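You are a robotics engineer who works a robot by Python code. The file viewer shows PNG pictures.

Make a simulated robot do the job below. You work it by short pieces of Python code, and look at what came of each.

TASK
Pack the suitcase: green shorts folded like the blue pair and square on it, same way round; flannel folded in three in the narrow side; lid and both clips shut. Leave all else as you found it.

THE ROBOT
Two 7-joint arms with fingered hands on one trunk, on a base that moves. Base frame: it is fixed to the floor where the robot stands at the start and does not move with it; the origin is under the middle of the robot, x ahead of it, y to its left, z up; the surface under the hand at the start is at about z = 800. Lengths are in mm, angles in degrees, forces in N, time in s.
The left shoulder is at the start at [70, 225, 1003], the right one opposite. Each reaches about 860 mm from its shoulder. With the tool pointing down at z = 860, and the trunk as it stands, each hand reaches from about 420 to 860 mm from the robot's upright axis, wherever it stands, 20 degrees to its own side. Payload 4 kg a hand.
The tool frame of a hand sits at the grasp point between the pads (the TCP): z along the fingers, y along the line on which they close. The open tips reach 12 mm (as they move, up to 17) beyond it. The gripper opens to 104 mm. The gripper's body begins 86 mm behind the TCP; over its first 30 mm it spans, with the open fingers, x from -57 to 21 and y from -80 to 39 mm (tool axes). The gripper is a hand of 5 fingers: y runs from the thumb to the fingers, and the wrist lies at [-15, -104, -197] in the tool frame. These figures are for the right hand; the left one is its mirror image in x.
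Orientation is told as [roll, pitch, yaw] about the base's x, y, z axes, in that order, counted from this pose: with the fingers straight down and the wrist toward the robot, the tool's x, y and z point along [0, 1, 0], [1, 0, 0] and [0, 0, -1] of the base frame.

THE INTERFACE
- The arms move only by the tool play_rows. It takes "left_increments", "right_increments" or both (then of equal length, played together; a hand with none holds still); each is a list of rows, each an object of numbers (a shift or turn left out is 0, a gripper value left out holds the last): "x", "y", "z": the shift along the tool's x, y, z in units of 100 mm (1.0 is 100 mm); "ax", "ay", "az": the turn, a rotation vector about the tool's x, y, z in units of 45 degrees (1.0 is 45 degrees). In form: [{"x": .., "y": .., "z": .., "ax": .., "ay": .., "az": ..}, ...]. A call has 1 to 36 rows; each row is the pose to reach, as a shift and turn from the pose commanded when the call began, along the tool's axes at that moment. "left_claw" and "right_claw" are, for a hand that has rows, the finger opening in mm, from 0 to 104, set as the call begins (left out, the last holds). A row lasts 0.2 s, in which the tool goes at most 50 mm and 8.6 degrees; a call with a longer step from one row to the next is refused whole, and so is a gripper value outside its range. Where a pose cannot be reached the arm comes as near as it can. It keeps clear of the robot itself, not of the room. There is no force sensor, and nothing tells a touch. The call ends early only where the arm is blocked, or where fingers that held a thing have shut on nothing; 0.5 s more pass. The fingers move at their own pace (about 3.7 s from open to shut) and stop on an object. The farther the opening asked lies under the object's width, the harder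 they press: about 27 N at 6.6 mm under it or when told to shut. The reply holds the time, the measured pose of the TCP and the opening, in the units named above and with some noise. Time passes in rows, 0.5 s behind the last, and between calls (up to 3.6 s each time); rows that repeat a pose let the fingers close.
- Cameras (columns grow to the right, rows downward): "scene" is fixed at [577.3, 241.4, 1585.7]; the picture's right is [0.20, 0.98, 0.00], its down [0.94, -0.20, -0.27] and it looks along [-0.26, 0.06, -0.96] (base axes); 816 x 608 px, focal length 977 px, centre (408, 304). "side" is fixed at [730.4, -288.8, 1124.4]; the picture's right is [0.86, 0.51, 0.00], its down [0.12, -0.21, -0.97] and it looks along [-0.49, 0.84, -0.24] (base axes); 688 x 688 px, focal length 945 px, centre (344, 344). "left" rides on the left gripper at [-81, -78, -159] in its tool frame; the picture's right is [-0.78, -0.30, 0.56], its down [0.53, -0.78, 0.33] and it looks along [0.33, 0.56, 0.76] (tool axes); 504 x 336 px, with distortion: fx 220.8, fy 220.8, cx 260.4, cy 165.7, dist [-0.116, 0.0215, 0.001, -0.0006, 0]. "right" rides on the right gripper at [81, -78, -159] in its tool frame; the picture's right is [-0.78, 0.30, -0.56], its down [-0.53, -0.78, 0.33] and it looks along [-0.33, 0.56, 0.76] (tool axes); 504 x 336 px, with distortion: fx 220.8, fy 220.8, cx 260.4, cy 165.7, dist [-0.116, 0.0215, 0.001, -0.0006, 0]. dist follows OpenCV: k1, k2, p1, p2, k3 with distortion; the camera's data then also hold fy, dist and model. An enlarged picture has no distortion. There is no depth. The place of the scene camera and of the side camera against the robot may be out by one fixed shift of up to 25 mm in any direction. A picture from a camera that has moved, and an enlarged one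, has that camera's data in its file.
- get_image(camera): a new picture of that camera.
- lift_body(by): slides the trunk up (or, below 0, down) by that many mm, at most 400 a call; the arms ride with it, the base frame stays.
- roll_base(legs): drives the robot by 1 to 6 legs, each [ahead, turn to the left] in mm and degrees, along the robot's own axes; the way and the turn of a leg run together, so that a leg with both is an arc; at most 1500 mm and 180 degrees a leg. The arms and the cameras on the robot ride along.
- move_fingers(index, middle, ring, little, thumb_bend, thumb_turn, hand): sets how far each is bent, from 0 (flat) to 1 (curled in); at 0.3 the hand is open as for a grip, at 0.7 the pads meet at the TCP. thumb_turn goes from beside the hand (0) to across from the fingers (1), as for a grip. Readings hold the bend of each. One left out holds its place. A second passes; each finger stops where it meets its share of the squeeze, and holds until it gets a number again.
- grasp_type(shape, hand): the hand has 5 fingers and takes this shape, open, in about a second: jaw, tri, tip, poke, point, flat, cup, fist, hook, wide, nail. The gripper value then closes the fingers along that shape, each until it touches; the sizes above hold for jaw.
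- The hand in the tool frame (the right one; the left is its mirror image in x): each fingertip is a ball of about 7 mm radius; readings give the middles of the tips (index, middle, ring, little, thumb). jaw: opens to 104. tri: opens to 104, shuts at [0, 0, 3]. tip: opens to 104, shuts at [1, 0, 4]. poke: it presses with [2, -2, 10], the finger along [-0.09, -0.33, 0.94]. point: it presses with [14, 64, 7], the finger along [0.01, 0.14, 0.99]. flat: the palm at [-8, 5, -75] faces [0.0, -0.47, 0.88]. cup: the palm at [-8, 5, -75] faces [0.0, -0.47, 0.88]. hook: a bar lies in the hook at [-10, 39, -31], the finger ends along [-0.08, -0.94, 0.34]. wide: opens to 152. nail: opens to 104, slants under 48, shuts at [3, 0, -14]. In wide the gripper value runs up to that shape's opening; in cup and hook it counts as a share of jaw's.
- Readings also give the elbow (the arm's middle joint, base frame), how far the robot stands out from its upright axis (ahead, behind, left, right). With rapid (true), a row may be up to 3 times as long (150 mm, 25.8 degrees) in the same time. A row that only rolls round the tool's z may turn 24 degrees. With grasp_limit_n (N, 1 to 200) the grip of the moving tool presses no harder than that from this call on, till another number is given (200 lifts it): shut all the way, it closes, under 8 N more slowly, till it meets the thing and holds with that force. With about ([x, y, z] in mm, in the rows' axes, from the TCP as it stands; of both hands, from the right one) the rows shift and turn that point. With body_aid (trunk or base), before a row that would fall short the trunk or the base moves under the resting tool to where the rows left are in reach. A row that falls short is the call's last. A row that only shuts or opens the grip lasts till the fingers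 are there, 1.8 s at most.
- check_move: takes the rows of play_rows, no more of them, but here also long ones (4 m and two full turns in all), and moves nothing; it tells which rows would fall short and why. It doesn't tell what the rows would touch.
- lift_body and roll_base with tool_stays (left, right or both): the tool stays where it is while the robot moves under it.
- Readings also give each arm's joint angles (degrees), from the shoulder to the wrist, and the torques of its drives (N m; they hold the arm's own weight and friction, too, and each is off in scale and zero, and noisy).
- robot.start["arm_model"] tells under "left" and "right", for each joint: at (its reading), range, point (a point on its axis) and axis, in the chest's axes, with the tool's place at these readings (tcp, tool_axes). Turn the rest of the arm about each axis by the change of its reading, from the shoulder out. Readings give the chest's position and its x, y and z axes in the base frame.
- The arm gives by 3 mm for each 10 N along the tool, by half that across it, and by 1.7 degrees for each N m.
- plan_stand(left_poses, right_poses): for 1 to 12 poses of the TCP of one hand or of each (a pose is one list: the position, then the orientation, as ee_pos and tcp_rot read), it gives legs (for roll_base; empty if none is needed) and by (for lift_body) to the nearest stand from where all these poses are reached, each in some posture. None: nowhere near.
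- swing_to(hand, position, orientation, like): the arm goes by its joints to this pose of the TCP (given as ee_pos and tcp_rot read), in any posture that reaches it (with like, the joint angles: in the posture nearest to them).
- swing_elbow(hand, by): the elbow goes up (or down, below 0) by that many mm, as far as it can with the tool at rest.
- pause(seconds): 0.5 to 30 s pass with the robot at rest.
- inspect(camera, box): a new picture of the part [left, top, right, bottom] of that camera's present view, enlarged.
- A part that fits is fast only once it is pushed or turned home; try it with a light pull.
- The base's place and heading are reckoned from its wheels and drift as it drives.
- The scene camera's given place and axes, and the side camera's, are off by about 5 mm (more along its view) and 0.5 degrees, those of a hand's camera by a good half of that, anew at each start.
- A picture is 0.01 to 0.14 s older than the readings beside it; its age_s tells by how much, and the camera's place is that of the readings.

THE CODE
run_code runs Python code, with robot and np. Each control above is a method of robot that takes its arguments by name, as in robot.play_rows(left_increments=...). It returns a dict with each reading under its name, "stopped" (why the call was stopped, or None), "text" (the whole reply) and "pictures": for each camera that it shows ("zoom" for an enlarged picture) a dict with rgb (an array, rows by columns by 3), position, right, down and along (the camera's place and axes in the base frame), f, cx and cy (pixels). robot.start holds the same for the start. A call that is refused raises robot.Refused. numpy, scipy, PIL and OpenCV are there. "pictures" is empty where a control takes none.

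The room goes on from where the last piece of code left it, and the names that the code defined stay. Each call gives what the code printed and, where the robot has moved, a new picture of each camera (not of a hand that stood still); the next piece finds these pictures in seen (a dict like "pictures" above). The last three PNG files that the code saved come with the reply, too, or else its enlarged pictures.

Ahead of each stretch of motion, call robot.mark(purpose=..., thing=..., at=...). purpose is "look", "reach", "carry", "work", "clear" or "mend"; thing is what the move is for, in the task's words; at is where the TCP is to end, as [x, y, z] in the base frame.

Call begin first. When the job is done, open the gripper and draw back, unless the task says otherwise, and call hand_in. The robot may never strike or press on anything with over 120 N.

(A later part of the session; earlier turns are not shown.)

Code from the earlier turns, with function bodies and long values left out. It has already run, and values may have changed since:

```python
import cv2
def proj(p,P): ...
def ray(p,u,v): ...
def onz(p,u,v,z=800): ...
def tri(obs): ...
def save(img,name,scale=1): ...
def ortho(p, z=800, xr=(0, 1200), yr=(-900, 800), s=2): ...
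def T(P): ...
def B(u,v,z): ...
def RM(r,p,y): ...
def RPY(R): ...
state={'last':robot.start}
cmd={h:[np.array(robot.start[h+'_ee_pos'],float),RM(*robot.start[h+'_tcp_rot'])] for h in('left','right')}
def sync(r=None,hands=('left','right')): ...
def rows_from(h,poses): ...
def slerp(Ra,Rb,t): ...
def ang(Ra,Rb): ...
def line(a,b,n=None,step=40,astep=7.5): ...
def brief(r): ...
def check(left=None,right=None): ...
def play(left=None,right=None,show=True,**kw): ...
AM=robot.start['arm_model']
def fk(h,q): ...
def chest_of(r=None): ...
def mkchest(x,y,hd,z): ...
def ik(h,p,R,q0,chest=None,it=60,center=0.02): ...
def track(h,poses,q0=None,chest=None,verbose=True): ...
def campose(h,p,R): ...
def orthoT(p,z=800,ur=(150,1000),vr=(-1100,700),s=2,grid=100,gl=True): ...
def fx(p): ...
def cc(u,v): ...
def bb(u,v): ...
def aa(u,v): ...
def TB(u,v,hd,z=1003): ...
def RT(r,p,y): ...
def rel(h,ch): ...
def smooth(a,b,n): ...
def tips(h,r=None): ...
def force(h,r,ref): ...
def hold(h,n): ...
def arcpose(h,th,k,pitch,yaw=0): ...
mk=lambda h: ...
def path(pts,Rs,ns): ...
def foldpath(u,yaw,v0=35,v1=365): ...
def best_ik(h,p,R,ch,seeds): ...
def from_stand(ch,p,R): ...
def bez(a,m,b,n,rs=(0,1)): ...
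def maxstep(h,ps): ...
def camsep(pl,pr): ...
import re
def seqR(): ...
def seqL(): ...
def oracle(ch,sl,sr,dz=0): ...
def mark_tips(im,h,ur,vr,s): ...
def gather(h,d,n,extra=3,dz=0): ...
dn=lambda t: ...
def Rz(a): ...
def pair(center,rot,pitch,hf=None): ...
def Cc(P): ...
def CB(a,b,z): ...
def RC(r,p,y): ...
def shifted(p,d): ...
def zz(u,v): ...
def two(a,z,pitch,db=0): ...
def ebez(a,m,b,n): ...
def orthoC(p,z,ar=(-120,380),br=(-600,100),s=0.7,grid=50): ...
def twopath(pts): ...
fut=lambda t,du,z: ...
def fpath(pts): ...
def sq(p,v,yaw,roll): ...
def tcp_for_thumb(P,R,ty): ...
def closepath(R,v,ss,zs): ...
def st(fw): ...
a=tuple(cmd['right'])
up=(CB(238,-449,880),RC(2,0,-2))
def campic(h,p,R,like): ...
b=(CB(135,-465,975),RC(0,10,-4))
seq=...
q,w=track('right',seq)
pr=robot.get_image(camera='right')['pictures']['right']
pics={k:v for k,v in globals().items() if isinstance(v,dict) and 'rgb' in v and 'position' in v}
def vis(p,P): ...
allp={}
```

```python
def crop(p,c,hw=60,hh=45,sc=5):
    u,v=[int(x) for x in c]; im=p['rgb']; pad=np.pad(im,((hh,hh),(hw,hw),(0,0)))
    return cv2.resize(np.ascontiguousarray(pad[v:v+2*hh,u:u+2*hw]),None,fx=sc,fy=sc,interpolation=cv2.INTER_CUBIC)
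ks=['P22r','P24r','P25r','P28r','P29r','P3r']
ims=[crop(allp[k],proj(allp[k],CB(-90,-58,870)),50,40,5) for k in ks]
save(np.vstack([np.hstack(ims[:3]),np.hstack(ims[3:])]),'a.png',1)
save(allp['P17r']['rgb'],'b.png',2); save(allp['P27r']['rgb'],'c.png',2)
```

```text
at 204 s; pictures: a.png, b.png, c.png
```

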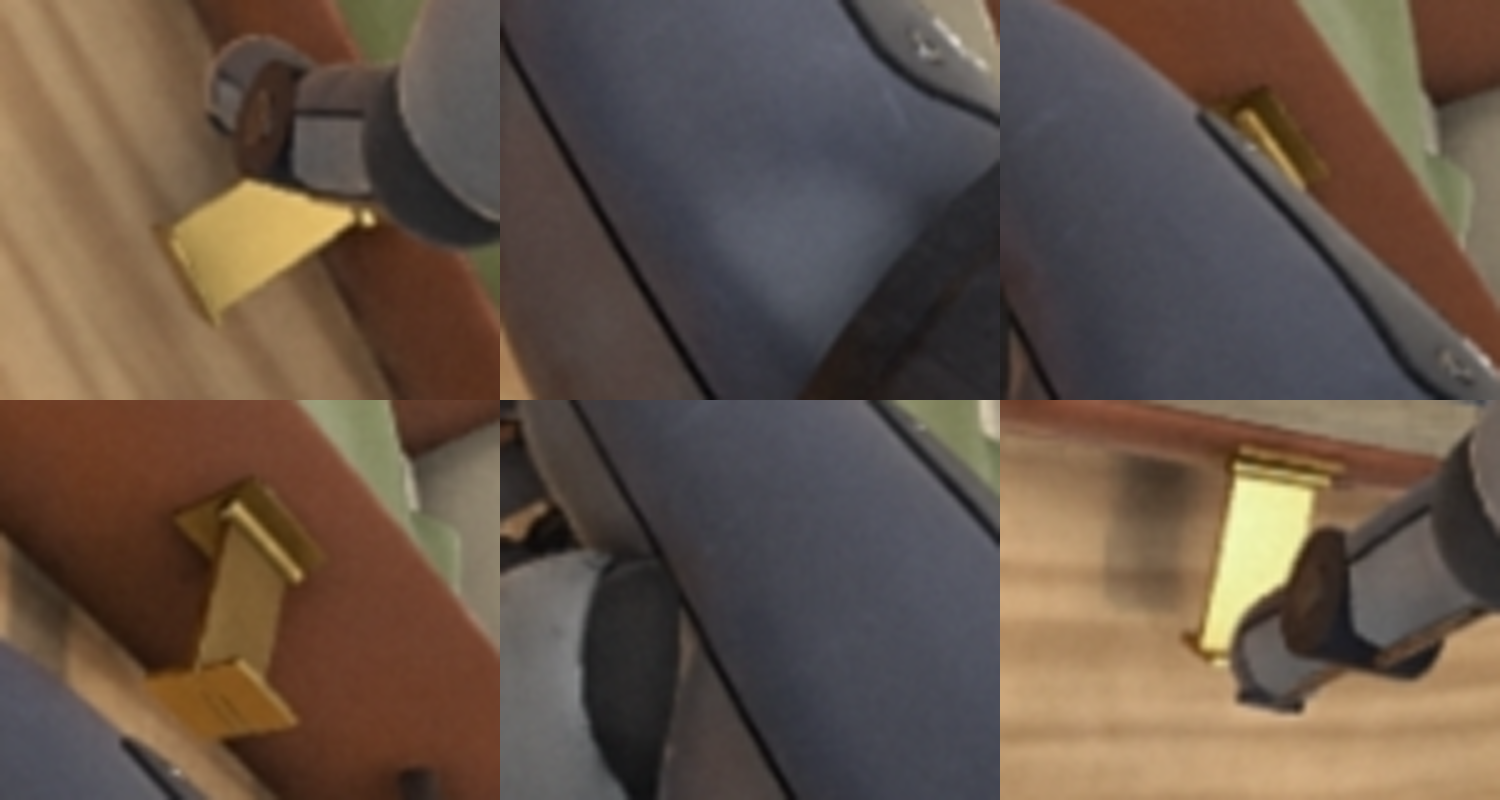

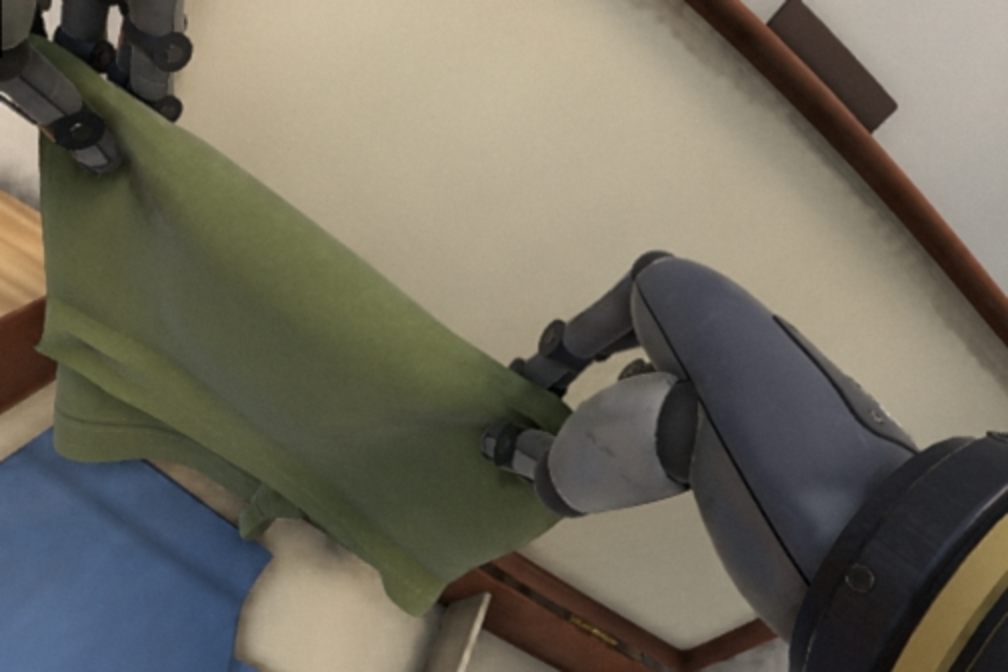

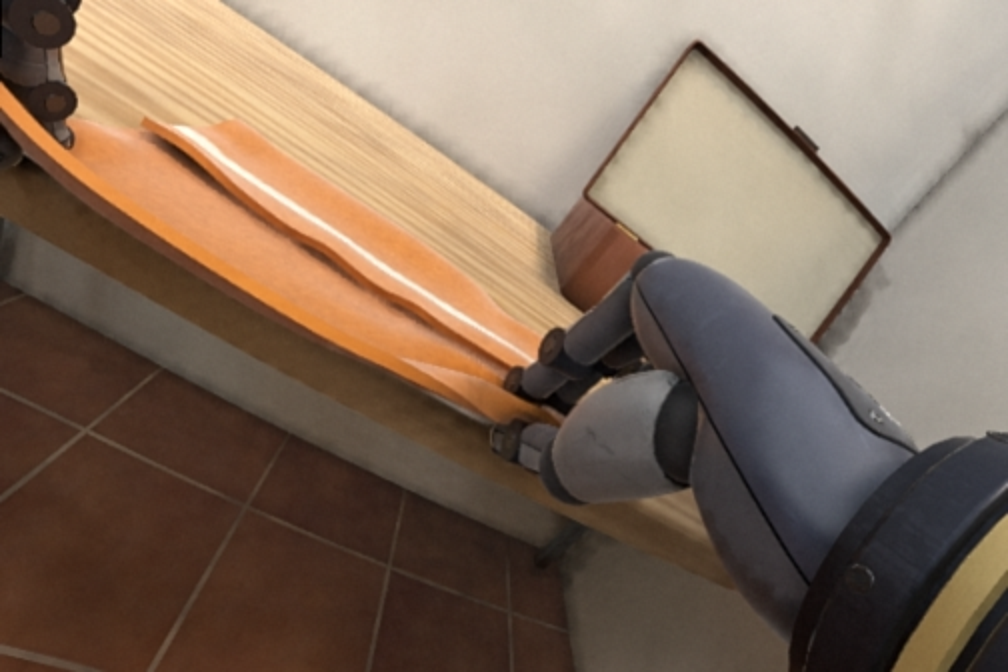

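```python
def cropg(p,c,hw=35,hh=35,sc=9):
    u,v=[int(x) for x in c]; im=crop(p,(u,v),hw,hh,sc)
    for x in range((u-hw)//10*10+10,u+hw,10):
        X=int((x-(u-hw)+0.5)*sc); cv2.line(im,(X,0),(X,12),(255,255,255),1); cv2.putText(im,str(x),(X-12,24),0,0.4,(255,255,255),1)
    for y in range((v-hh)//10*10+10,v+hh,10):
        Y=int((y-(v-hh)+0.5)*sc); cv2.line(im,(0,Y),(12,Y),(255,255,255),1); cv2.putText(im,str(y),(14,Y+4),0,0.4,(255,255,255),1)
    return im
ims=[cropg(allp['P28r'],(410,133)),cropg(allp['P22r'],(248,275))]
save(np.hstack(ims),'a.png',1)
ims=[cropg(allp['P16r'],(62,277)),cropg(allp['P1r'],(100,279))]
save(np.hstack(ims),'b.png',1)
ims=[cropg(allp['P31r'],(165,299)),cropg(allp['P3r'],(229,265))]
save(np.hstack(ims),'c.png',1)
```

```text
at 204 s; pictures: a.png, b.png, c.png
```

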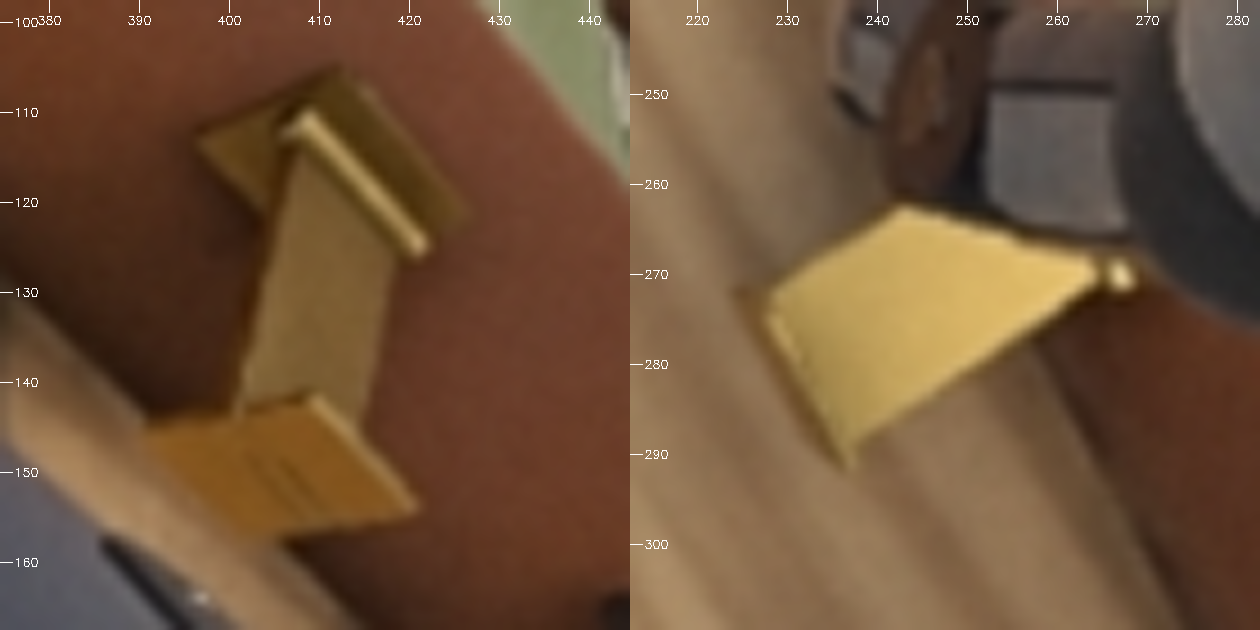

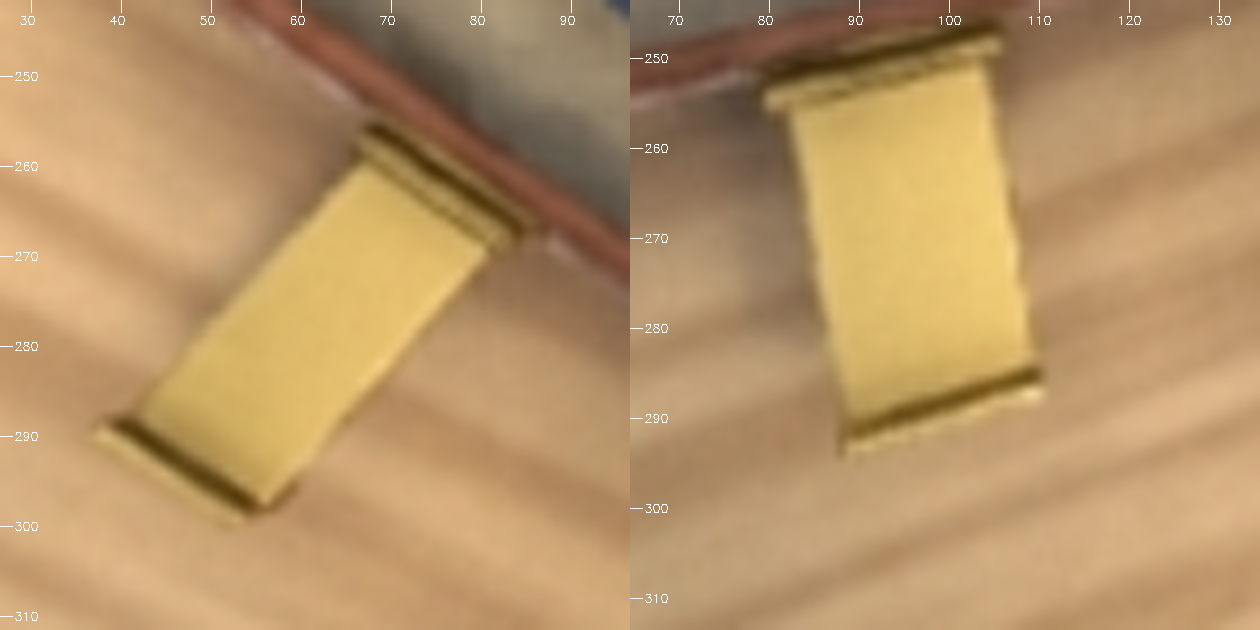

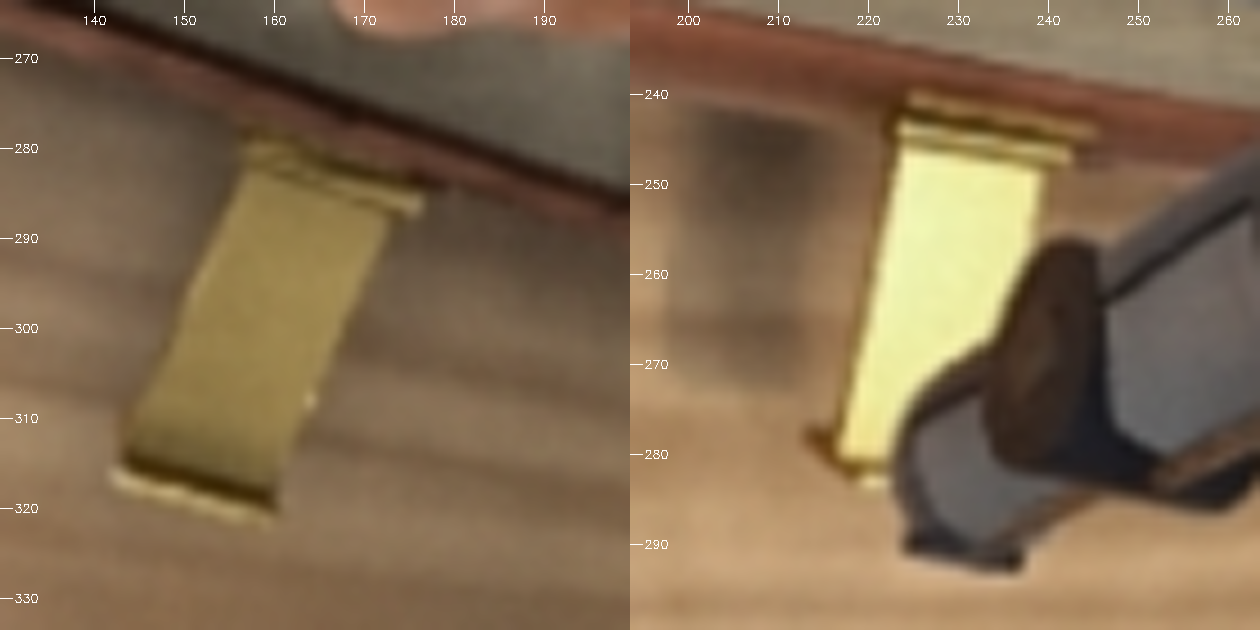

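```python
def tr(name,obs):
    X,res=tri([(allp[k],u,v) for k,u,v in obs]); print(name,Cc(X).round(1),res); return X
tr('barrelL',[('P28r',407.5,111.5),('P3r',223.5,243.5),('P16r',66.5,257.5),('P1r',80,254.5)])
tr('barrelR',[('P28r',421.5,125.5),('P22r',267.5,270.5),('P3r',242.5,247),('P16r',83,268.5),('P1r',105.5,249)])
tr('barrelR2',[('P28r',421.5,125.5),('P22r',267.5,270.5)])
tr('hookL',[('P28r',409,141.5),('P16r',37.5,289.5),('P1r',88.5,293),('P3r',219,283)])
tr('hookR',[('P28r',421,153.5),('P16r',53,299.5),('P1r',110.5,287.5),('P22r',237.5,291)])
tr('hookR2',[('P28r',421,153.5),('P22r',237.5,291)])
tr('tabL',[('P28r',390.5,145.5),('P3r',213,278),('P22r',224.5,272)])
tr('plate end L',[('P28r',401,143.5),('P3r',217,280),('P16r',42,287.5),('P1r',89,290)])
for z in (850,860,870): print(z,[Cc(onz(allp['P31r'],u,v,z)).round(1) for u,v in[(156.5,280.5),(176,286.5),(142,316.5),(159.5,321.5)]])
save(np.hstack([cropg(allp['P17r'],(415,35),45,35,7),cropg(allp['P16r'],(358,70),45,35,7)]),'a.png',1)
save(np.hstack([cropg(allp['P27r'],(402,70),45,35,7),cropg(allp['P8r'],(465,205),45,35,7)]),'b.png',1)
```

```text
barrelL [-53.  -48.2 866.6] [3.3 5.1 7.1 5.4]
barrelR [-53.9 -83.  867.8] [3.5 2.5 5.4 5.4 5.7]
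barrelR2 [-58.1 -83.  870.4] [0.4 0.4]
hookL [-111.   -51.3  866.4] [3.5 6.5 5.6 4.1]
hookR [-113.5  -80.6  868.2] [1.7 4.1 6.4 1.4]
hookR2 [-115.7  -80.   870.2] [0.1 0.1]
tabL [-106.   -53.1  837.3] [2.8 4.8 3.8]
plate end L [-107.6  -52.   854.5] [3.9 4.  5.6 5.5]
850 [array([ -62. , -433.2,  850. ]), array([ -61.1, -470.3,  850. ]), array([-121.9, -434.5,  850. ]), array([-122. , -465.6,  850. ])]
860 [array([ -61.8, -431.6,  860. ]), array([ -61. , -467.9,  860. ]), array([-120.3, -432.9,  860. ]), array([-120.5, -463.3,  860. ])]
870 [array([ -61.6, -430. ,  870. ]), array([ -60.8, -465.5,  870. ]), array([-118.8, -431.3,  870. ]), array([-119., -461.,  870.])]
at 204 s; pictures: a.png, b.png
```

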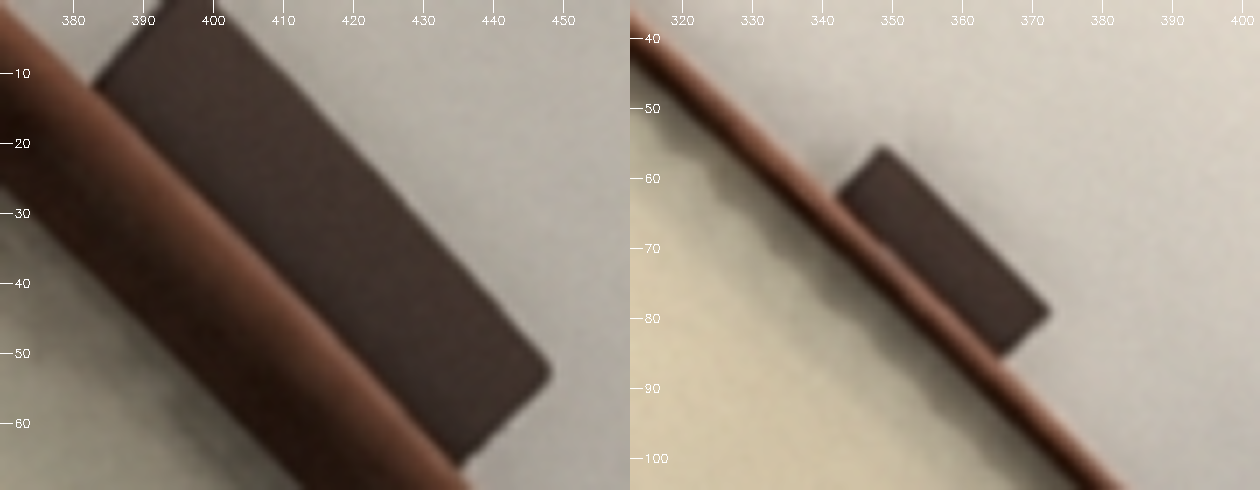

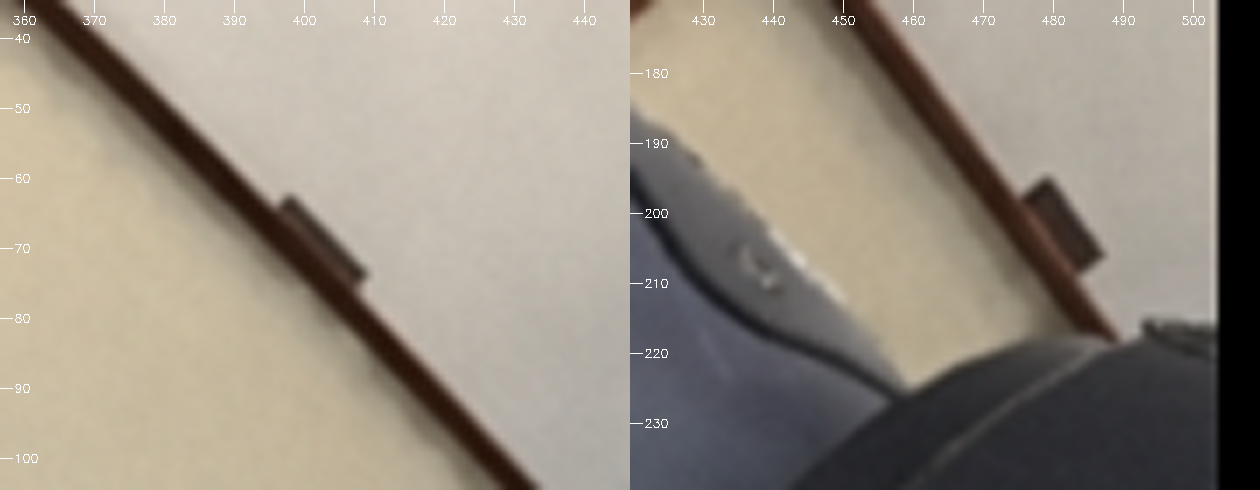

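```python
for h in('left','right'): print(h,np.array(AM[h]['range']).round().tolist())
x,R_,pts,axs=fk('right',state['last']['right_joint angles']); c,C=chest_of()
print([Cc(C@p+c).round().tolist() for p in pts]); print('upper',np.linalg.norm(pts[3]-pts[1]),'fore',np.linalg.norm(pts[5]-pts[3]),np.linalg.norm(pts[6]-pts[5]),np.linalg.norm(x-pts[6]))
print('base C',Cc(c))
tr('tabTR',[('P17r',448.5,52.5),('P16r',372.7,79.2)]); tr('tabBR',[('P17r',435.5,66),('P16r',365.5,85.7)]); tr('tabBL',[('P17r',383,12.5),('P16r',342,62.5)])
tr('tabTR3',[('P17r',448.5,52.5),('P16r',372.7,79.2),('P27r',409.3,73.8),('P8r',487.3,206)])
H=np.array([310,900.])
def tabpose(th,pitch,b=-250,rad=362,off=14,yaw=0,roll=0):
    t=np.radians(th); d=np.array([-np.cos(t),np.sin(t)]); n=np.array([np.sin(t),np.cos(t)]); p=H+rad*d+off*n
    return (CB(p[0],b,p[1]),RC(roll,pitch,yaw))
ths=np.linspace(103,0,14); pit=np.interp(ths,[0,45,103],[-62,-45,-28])
arc=[tabpose(t,p,rad=376) for t,p in zip(ths,pit)]
print([Cc(p).round().tolist() for p,_ in arc])
print(robot.plan_stand(right_poses=[list(map(float,np.r_[p,RPY(R)])) for p,R in arc[:1]+arc[3::1]])['text'] if True else '')
```

```text
left [[-66.0, 170.0], [-23.0, 147.0], [-147.0, 147.0], [2.0, 144.0], [-164.0, 164.0], [-115.0, 115.0], [-172.0, 172.0]]
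right [[-66.0, 170.0], [-23.0, 147.0], [-147.0, 147.0], [2.0, 144.0], [-164.0, 164.0], [-115.0, 115.0], [-172.0, 172.0]]
[[-346.0, -193.0, 1159.0], [-356.0, -262.0, 1159.0], [-324.0, -356.0, 1161.0], [-231.0, -568.0, 1166.0], [-131.0, -551.0, 1173.0], [65.0, -475.0, 1186.0], [90.0, -477.0, 1137.0]]
upper 330.56952456415513 fore 310.58391592195557 55.00000000000002 169.80444634932272
base C [-394.2  -29.3 1159.5]
tabTR [ 402.1 -290.7 1268.6] [0.4 0.4]
tabBR [ 390.1 -287.7 1252.9] [0.2 0.2]
tabBL [ 393.7 -222.  1252.4] [0.5 0.5]
tabTR3 [ 420.4 -293.7 1271. ] [4.4 5.7 6.  4.8]
[[408.0, -250.0, 1263.0], [357.0, -250.0, 1273.0], [305.0, -250.0, 1276.0], [253.0, -250.0, 1272.0], [203.0, -250.0, 1261.0], [154.0, -250.0, 1242.0], [108.0, -250.0, 1218.0], [66.0, -250.0, 1187.0], [29.0, -250.0, 1151.0], [-3.0, -250.0, 1109.0], [-28.0, -250.0, 1064.0], [-48.0, -250.0, 1016.0], [-60.0, -250.0, 966.0], [-66.0, -250.0, 914.0]]
legs: [[0.0, -90.0], [75.0, 0.0], [0.0, 90.0]]
by: 200.0
at 204 s; pictures: scene, side
```

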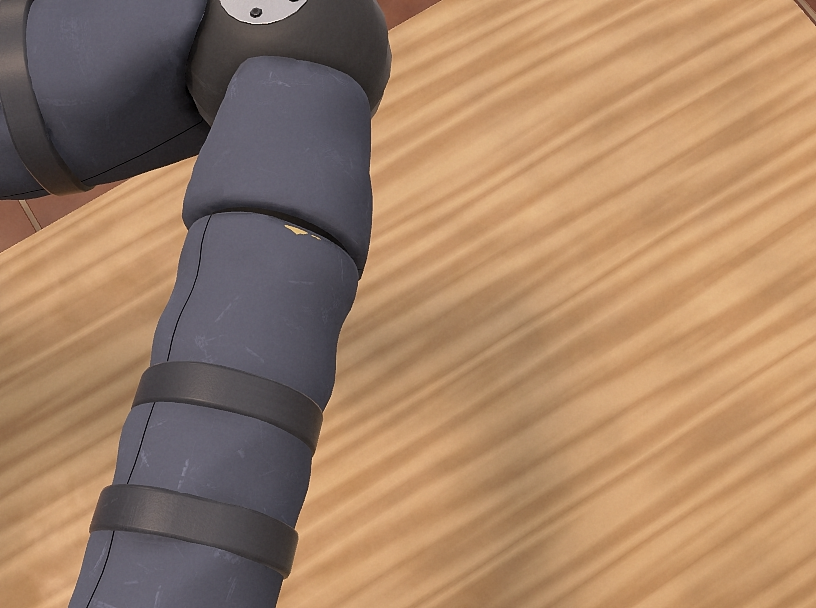

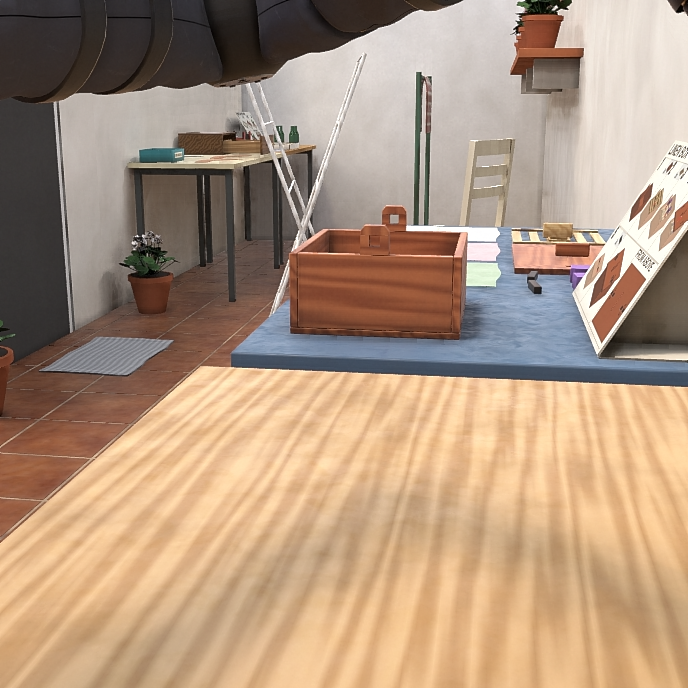

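```python
def stand(back,dz,turn=0):
    c,C=chest_of(); hd=7.2; d=np.array([np.cos(np.radians(hd)),np.sin(np.radians(hd)),0]); p=c-back*d
    return mkchest(p[0],p[1],hd+turn,c[2]+dz)
def orc(back,dz,seq,h='right',turn=0):
    ch=stand(back,0,turn)
    return oracle(ch,seq if h=='left' else None,seq if h=='right' else None,dz=dz)
H=np.array([306,900.])
ths=np.linspace(103,0,14)
for p0,p1 in[(-28,-62),(-28,-50)]:
  pit=np.interp(ths,[0,103],[p1,p0]); arc=[tabpose(t,p,rad=373) for t,p in zip(ths,pit)]
  for back,dz in[(0,0),(0,100),(0,200),(50,100),(50,200),(50,280),(90,200)]:
    pre=[(CB(250,-330,1150),RC(0,-15,0))]
    print(p0,p1,back,dz,orc(back,dz,pre+arc)[:420])
```

```text
-28 -62 0 0 right hand would fall short: row 9, 10, 11, 12, 13, 14, 15 (row 9: joint 4 at its end ; short by 14.0 mm and 1.0 
-28 -62 0 100 right hand would fall short: row 9, 10, 11, 12, 13, 14, 15 (row 9: joint 4, 5 at its end ; short by 49.0 mm and 3.0 
-28 -62 0 200 right hand would fall short: row 6, 7, 8, 9, 10, 11, 12, 13, 14, 15 (row 6: joint 5 at its end ; short by 8.0 mm and 1.0 
-28 -62 50 100 right hand would fall short: row 9, 10, 11, 12, 13, 14, 15 (row 9: joint 5 at its end ; short by 50.0 mm and 3.0 
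-28 -62 50 200 right hand would fall short: row 7, 8, 9, 10, 11, 12, 13, 14, 15 (row 7: joint 5 at its end ; short by 52.0 mm and 3.0 
-28 -62 50 280 right hand would fall short: row 5, 6, 7, 8, 9, 10, 11, 12, 13, 14, 15 (row 5: joint 5 at its end ; short by 24.0 mm and 2.0 
-28 -62 90 200 right hand would fall short: row 2, 7, 8, 9, 10, 11, 12, 13, 14, 15 (row 2: joint 7 at its end ; short by 38.0 mm and 2.0 
-28 -50 0 0 right hand would fall short: row 10, 11, 12, 13, 14, 15 (row 10: joint 4 at its end ; short by 49.0 mm and 2.0 
-28 -50 0 100 right hand would fall short: row 9, 10, 11, 12, 13, 14, 15 (row 9: joint 4 at its end ; short by 26.0 mm and 1.0 
-28 -50 0 200 right hand would fall short: row 7, 8, 9, 10, 11, 12, 13, 14, 15 (row 7: joint 5 at its end ; short by 13.0 mm and 1.0 
-28 -50 50 100 right hand would fall short: row 10, 11, 12, 13, 14, 15 (row 10: joint 5 at its end ; short by 48.0 mm and 2.0 
-28 -50 50 200 right hand would fall short: row 7, 8, 9, 10, 11, 12, 13, 14, 15 (row 7: joint 5 at its end ; short by 5.0 mm and 1.0 
-28 -50 50 280 right hand would fall short: row 6, 7, 8, 9, 10, 11, 12, 13, 14, 15 (row 6: joint 5 at its end ; short by 46.0 mm and 2.0 
-28 -50 90 200 right hand would fall short: row 2, 8, 9, 10, 11, 12, 13, 14, 15 (row 2: joint 7 at its end ; short by 38.0 mm and 2.0
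at 204 s; pictures: scene, side
```

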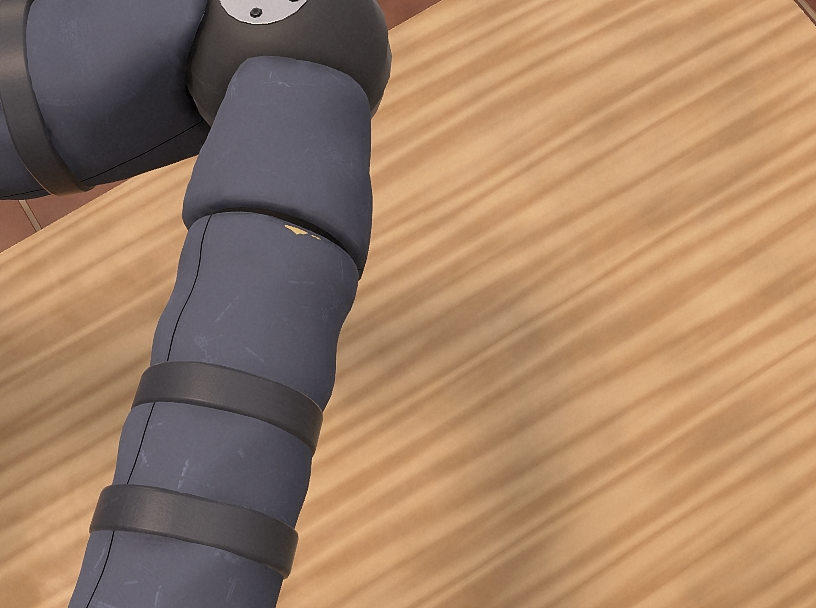

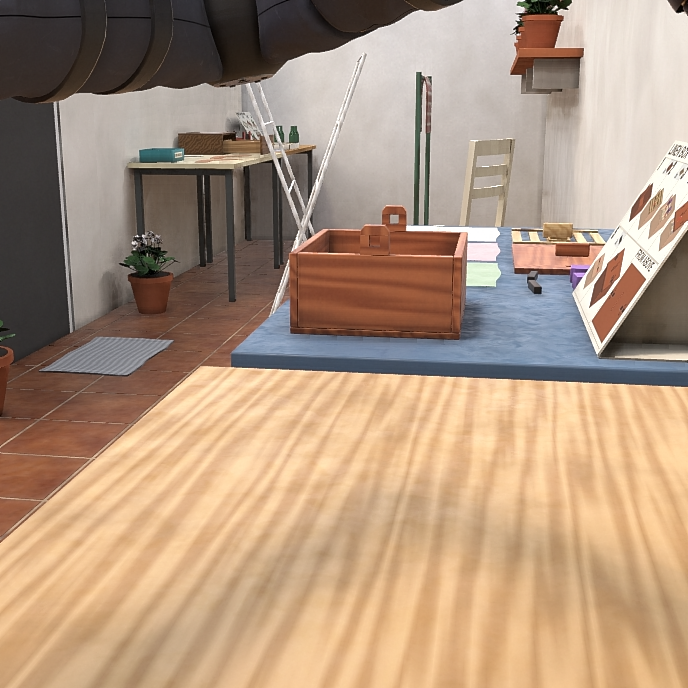

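```python
pl=robot.get_image(camera='left')['pictures']['left']
for u,v in[(240,187),(300,125),(370,47)]: P=onz(pl,u,v,801); print(T(P).round(),Cc(P).round())
save(orthoC(pl,801,ar=(0,500),br=(-200,400),s=0.8),'a.png',1)
save(allp['P0r']['rgb'],'b.png',2); save(allp['P8r']['rgb'],'c.png',2)
```

```text
[954. -56. 801.] [364. 429. 801.]
[ 954. -255.  801.] [386. 231. 801.]
[ 965. -484.  801.] [422.   5. 801.]
at 204 s; pictures: a.png, b.png, c.png
```

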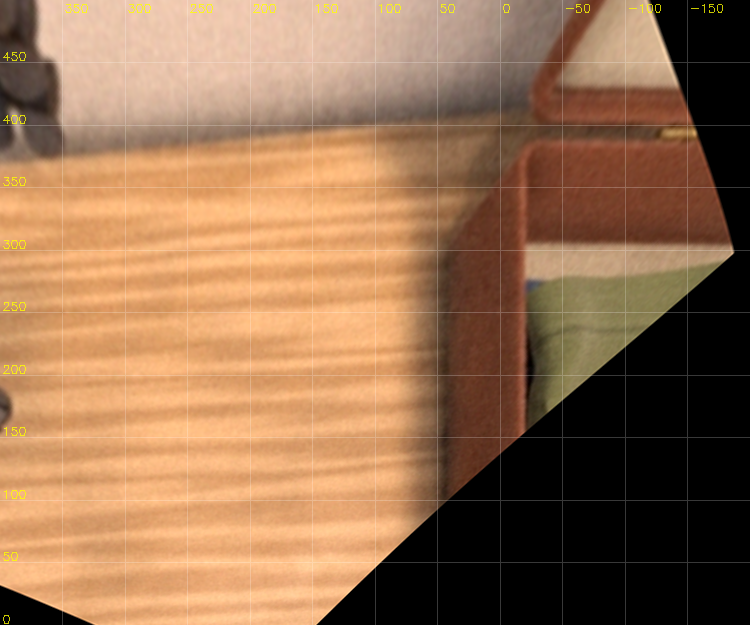

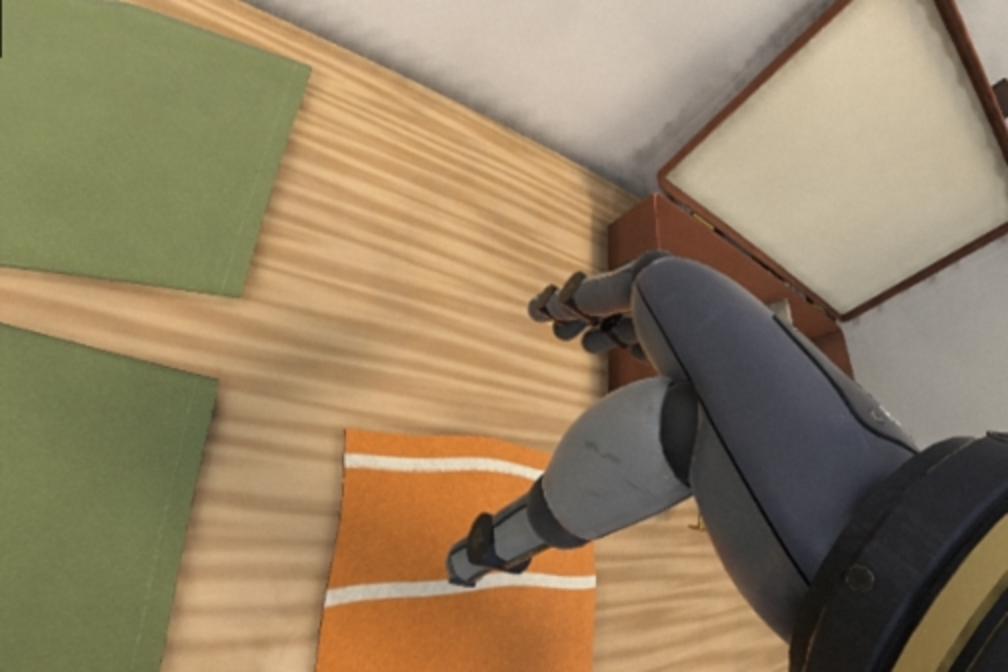

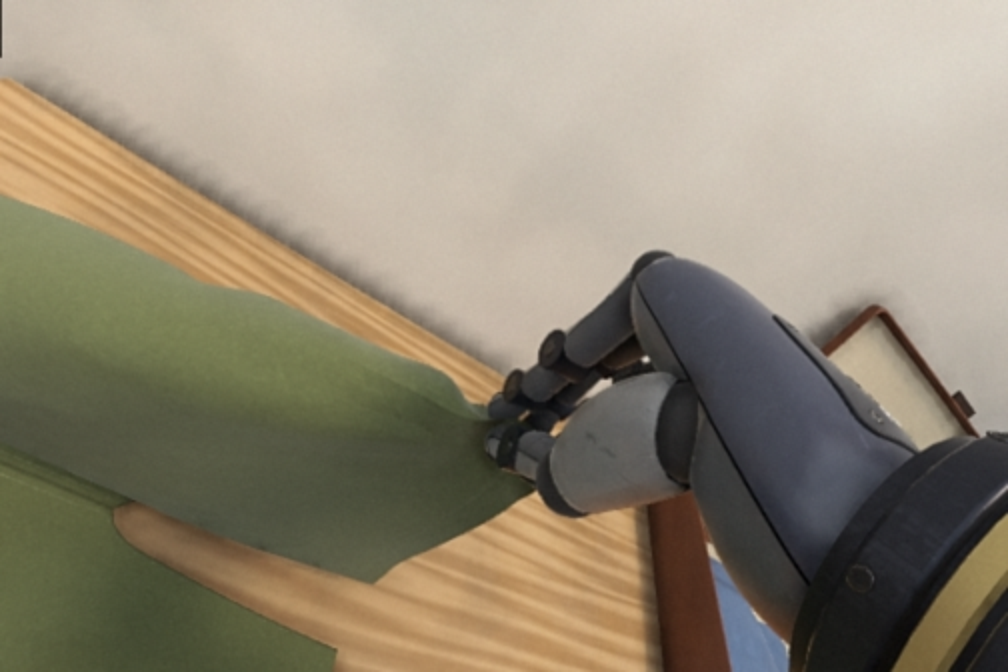

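```python
def arcp(ths,yaw=None):
    out=[]
    for t in ths:
        p=np.interp(t,[0,40,58,90,103],[-62,-46,-34,-22,-20]); y=np.interp(t,[0,58,103],[10,4,0])
        out.append(tabpose(t,p,b=-245,rad=372,yaw=y))
    return out
def thumbpose(a,b,z,R,tip=(0,-60,2)): return (CB(a,b,z)-R@np.array(tip,float),R)
def clipseq(b,yaw,pit=-58):
    R=RC(0,pit,yaw); return [thumbpose(-150,b,835,R),thumbpose(-104,b,829,R),thumbpose(-108,b,870,R),thumbpose(-90,b,900,R),thumbpose(-66,b,910,R)]
print('stage1',orc(0,0,[(CB(220,-330,1200),RC(0,-15,0)),tabpose(103,-20,b=-245,rad=420)]+arcp([103,95,85,75,65,58,52])))
for back in(220,260,300,340):
  for dz in(0,):
    print(back,dz,'R',orc(back,dz,arcp([58,50,40,30,20,10,0])+[(CB(-150,-380,930),RC(0,-58,0))]+clipseq(-448,-10))[:250])
    print(back,dz,'L',orc(back,dz,[(CB(-150,100,960),RC(0,-40,-20))]+clipseq(-66,-25)+[(CB(-20,-120,980),RC(0,-30,-20)),(CB(0,-170,930),RC(0,-20,-20))],'left')[:250])
```

```text
stage1 right hand would fall short: row 2 (row 2: joint 7 at its end ; short by 37.0 mm and 1.0 
220 0 R right hand would fall short: row 7 (row 7: joint 5, 7 at its end ; short by 22.0 mm and 2.0 
220 0 L left hand would fall short: row 1, 2 (row 1: joint 4 at its end ; short by 97.0 mm and 16.0 
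260 0 R every row is in reach
260 0 L every row is in reach
300 0 R every row is in reach
300 0 L every row is in reach
340 0 R right hand would fall short: row 1 (row 1: joint 7 at its end ; short by 16.0 mm and 1.0 
340 0 L every row is in reach
at 204 s; pictures: scene, side
```

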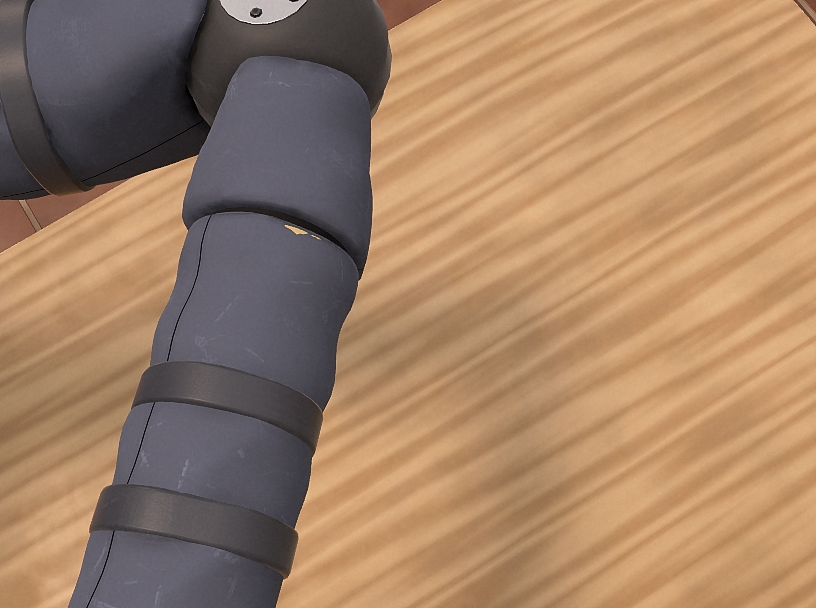

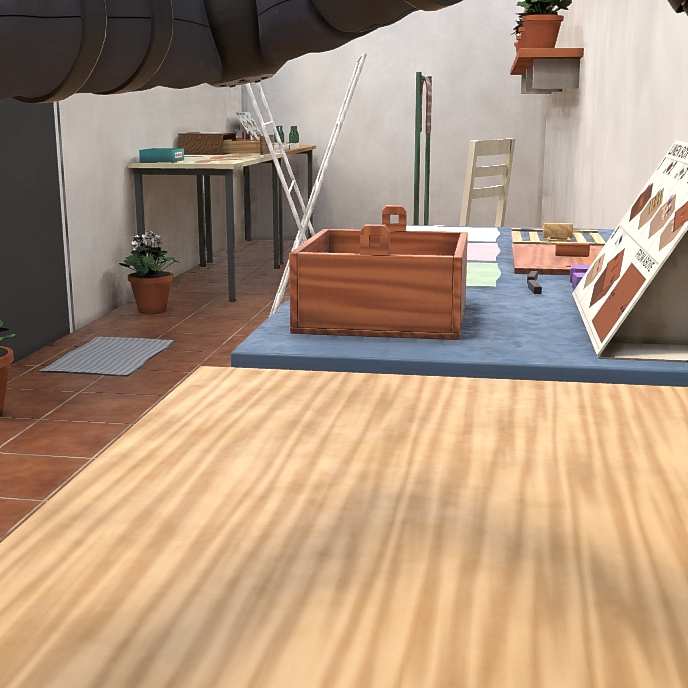

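```python
for yaw in(0,-5):
  for pit in(-20,-25,-30):
    s=[(CB(220,-330,1200),RC(0,-15,0)),(CB(340,-250,1305),RC(0,pit,yaw)),(CB(400,-245,1298),RC(0,pit,yaw)),(CB(405,-245,1260),RC(0,pit,yaw))]
    print(yaw,pit,orc(0,0,s)[:150]); 
    q,w=track('right',line(cmd['right'],s[0],n=8)+s[1:])
```

```text
0 -20 right hand would fall short: row 3, 4 (row 3: joint 7 at its end ; short by 18.0 mm and 0.0 
right q [ 112.3   -0.6  -85.7   14.1  -96.4   56.  -171. ] worst [18.8  3.7  1. ] elbow [ 690.7 -499.1 1286. ]
0 -25 every row is in reach
right q [ 111.8    7.   -88.4   30.  -101.5   51.4 -159.8] worst [0.  0.  2.6] elbow [ 697.8 -542.7 1282.4]
0 -30 every row is in reach
right q [ 111.8   12.6  -91.9   41.7 -107.1   46.4 -149.4] worst [ 0.   0.  16.2] elbow [ 698.7 -574.8 1280.2]
-5 -20 right hand would fall short: row 3, 4 (row 3: the arm is stretched; short by 17.0 mm and 0.0 
right q [ 112.8   -7.4  -85.8    3.   -98.2   56.1 -170.8] worst [18.8  0.2  1. ] elbow [ 680.2 -461.7 1287. ]
-5 -25 every row is in reach
right q [ 112.5    5.8  -91.    30.3 -105.4   52.9 -152.2] worst [ 0.   0.  10.2] elbow [ 695.9 -535.6 1285.8]
-5 -30 every row is in reach
right q [ 112.8   11.1  -94.3   41.8 -111.5   48.9 -141.6] worst [ 0.   0.  21.1] elbow [ 697.1 -566.4 1284.9]
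at 204 s; pictures: scene, side
```

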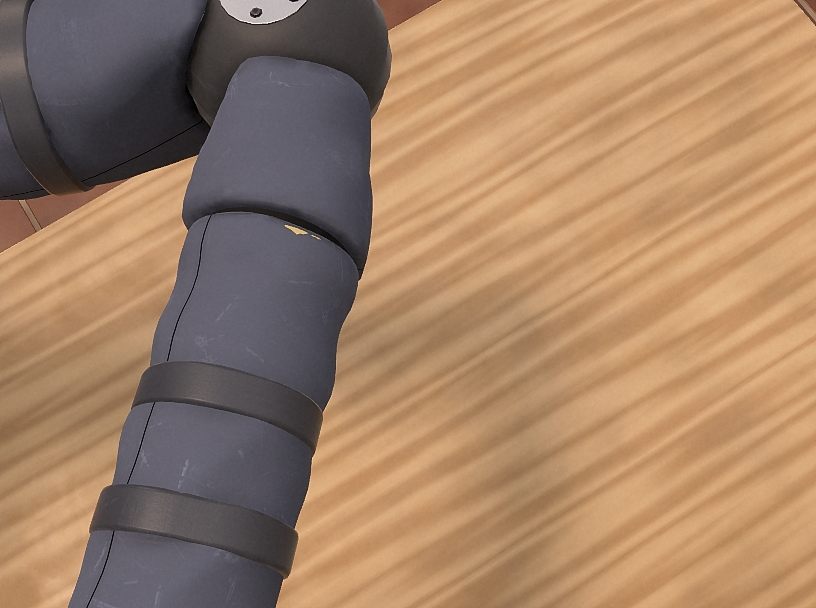

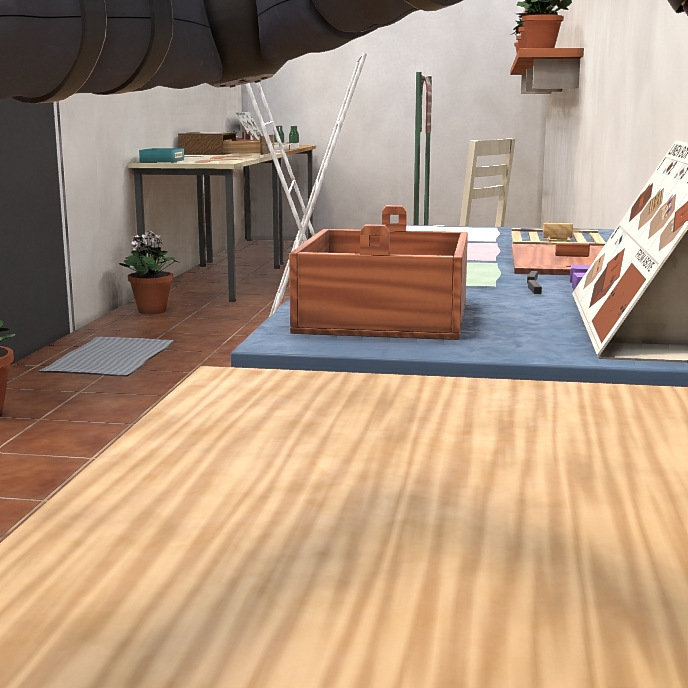

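```python
m=(CB(215,-370,1190),RC(0,-14,-3)); pg=(CB(345,-252,1303),RC(0,-27,-3))
s1=smooth(cmd['right'],m,8); s2=ebez(m,CB(265,-300,1295),pg,7)
print(robot.check_move(right_increments=rows_from('right',s1+s2))['text'][:60])
q=np.array(state['last']['right_joint angles']); vs=[]
for p,R in s1+s2: q,_,_,el,_=ik('right',p,R,q,it=20); vs.append(T(el)[1])
print('elbow v min',min(vs))
robot.mark(purpose='reach',thing='lid',at=CB(405,-245,1260).round().tolist())
r=play(right=s1,right_claw=34); LA=robot.get_image(camera='right')['pictures']['right']
r=play(right=s2); LB=robot.get_image(camera='right')['pictures']['right']
save(LA['rgb'],'a.png',2); save(LB['rgb'],'b.png',2)
```

```text
every row is in reach
right fingertips at the last pose, as 
elbow v min -980.0267366089817
t 205.7 stopped None base [291.8, -347.7, 7.2] chest [294.5, -344.4, 1160.9]
  left [742.5, 113.3, 1028.9] T [ 733.2 -162.9 1028.9] [-0.1, 0.1, 7.2] w 78.9 q [117.3, 83.9, -107.1, 113.9, 77.5, -66.2, 33.0] elb [347.0, 217.0, 1181.0]
  right [971.2, -517.1, 1189.5] T [ 718.5 -833.3 1189.5] [-0.1, -14.0, 11.7] w 33.6 q [106.9, 49.9, -79.5, 90.7, -109.3, 72.3, -142.0] elb [636.0, -771.0, 1231.0]
  err right [ 0.3  0.2 -0.5] 0.2
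t 207.7 stopped None base [291.8, -347.7, 7.2] chest [294.5, -344.8, 1160.9]
  left [742.6, 112.9, 1029.3] T [ 733.2 -163.3 1029.3] [-0.1, 0.1, 7.2] w 78.9 q [117.3, 83.9, -107.0, 113.9, 77.5, -66.3, 33.0] elb [347.0, 217.0, 1181.0]
  right [1066.6, -370.6, 1302.2] T [ 860.4 -731.2 1302.2] [-0.1, -26.8, 12.2] w 33.6 q [112.8, 19.2, -79.0, 55.7, -117.2, 63.3, -144.6] elb [692.0, -613.0, 1288.0]
  err right [ 0.4 -0.8 -0.8] 0.3
at 208 s; pictures: scene, right, side, a.png, b.png
```

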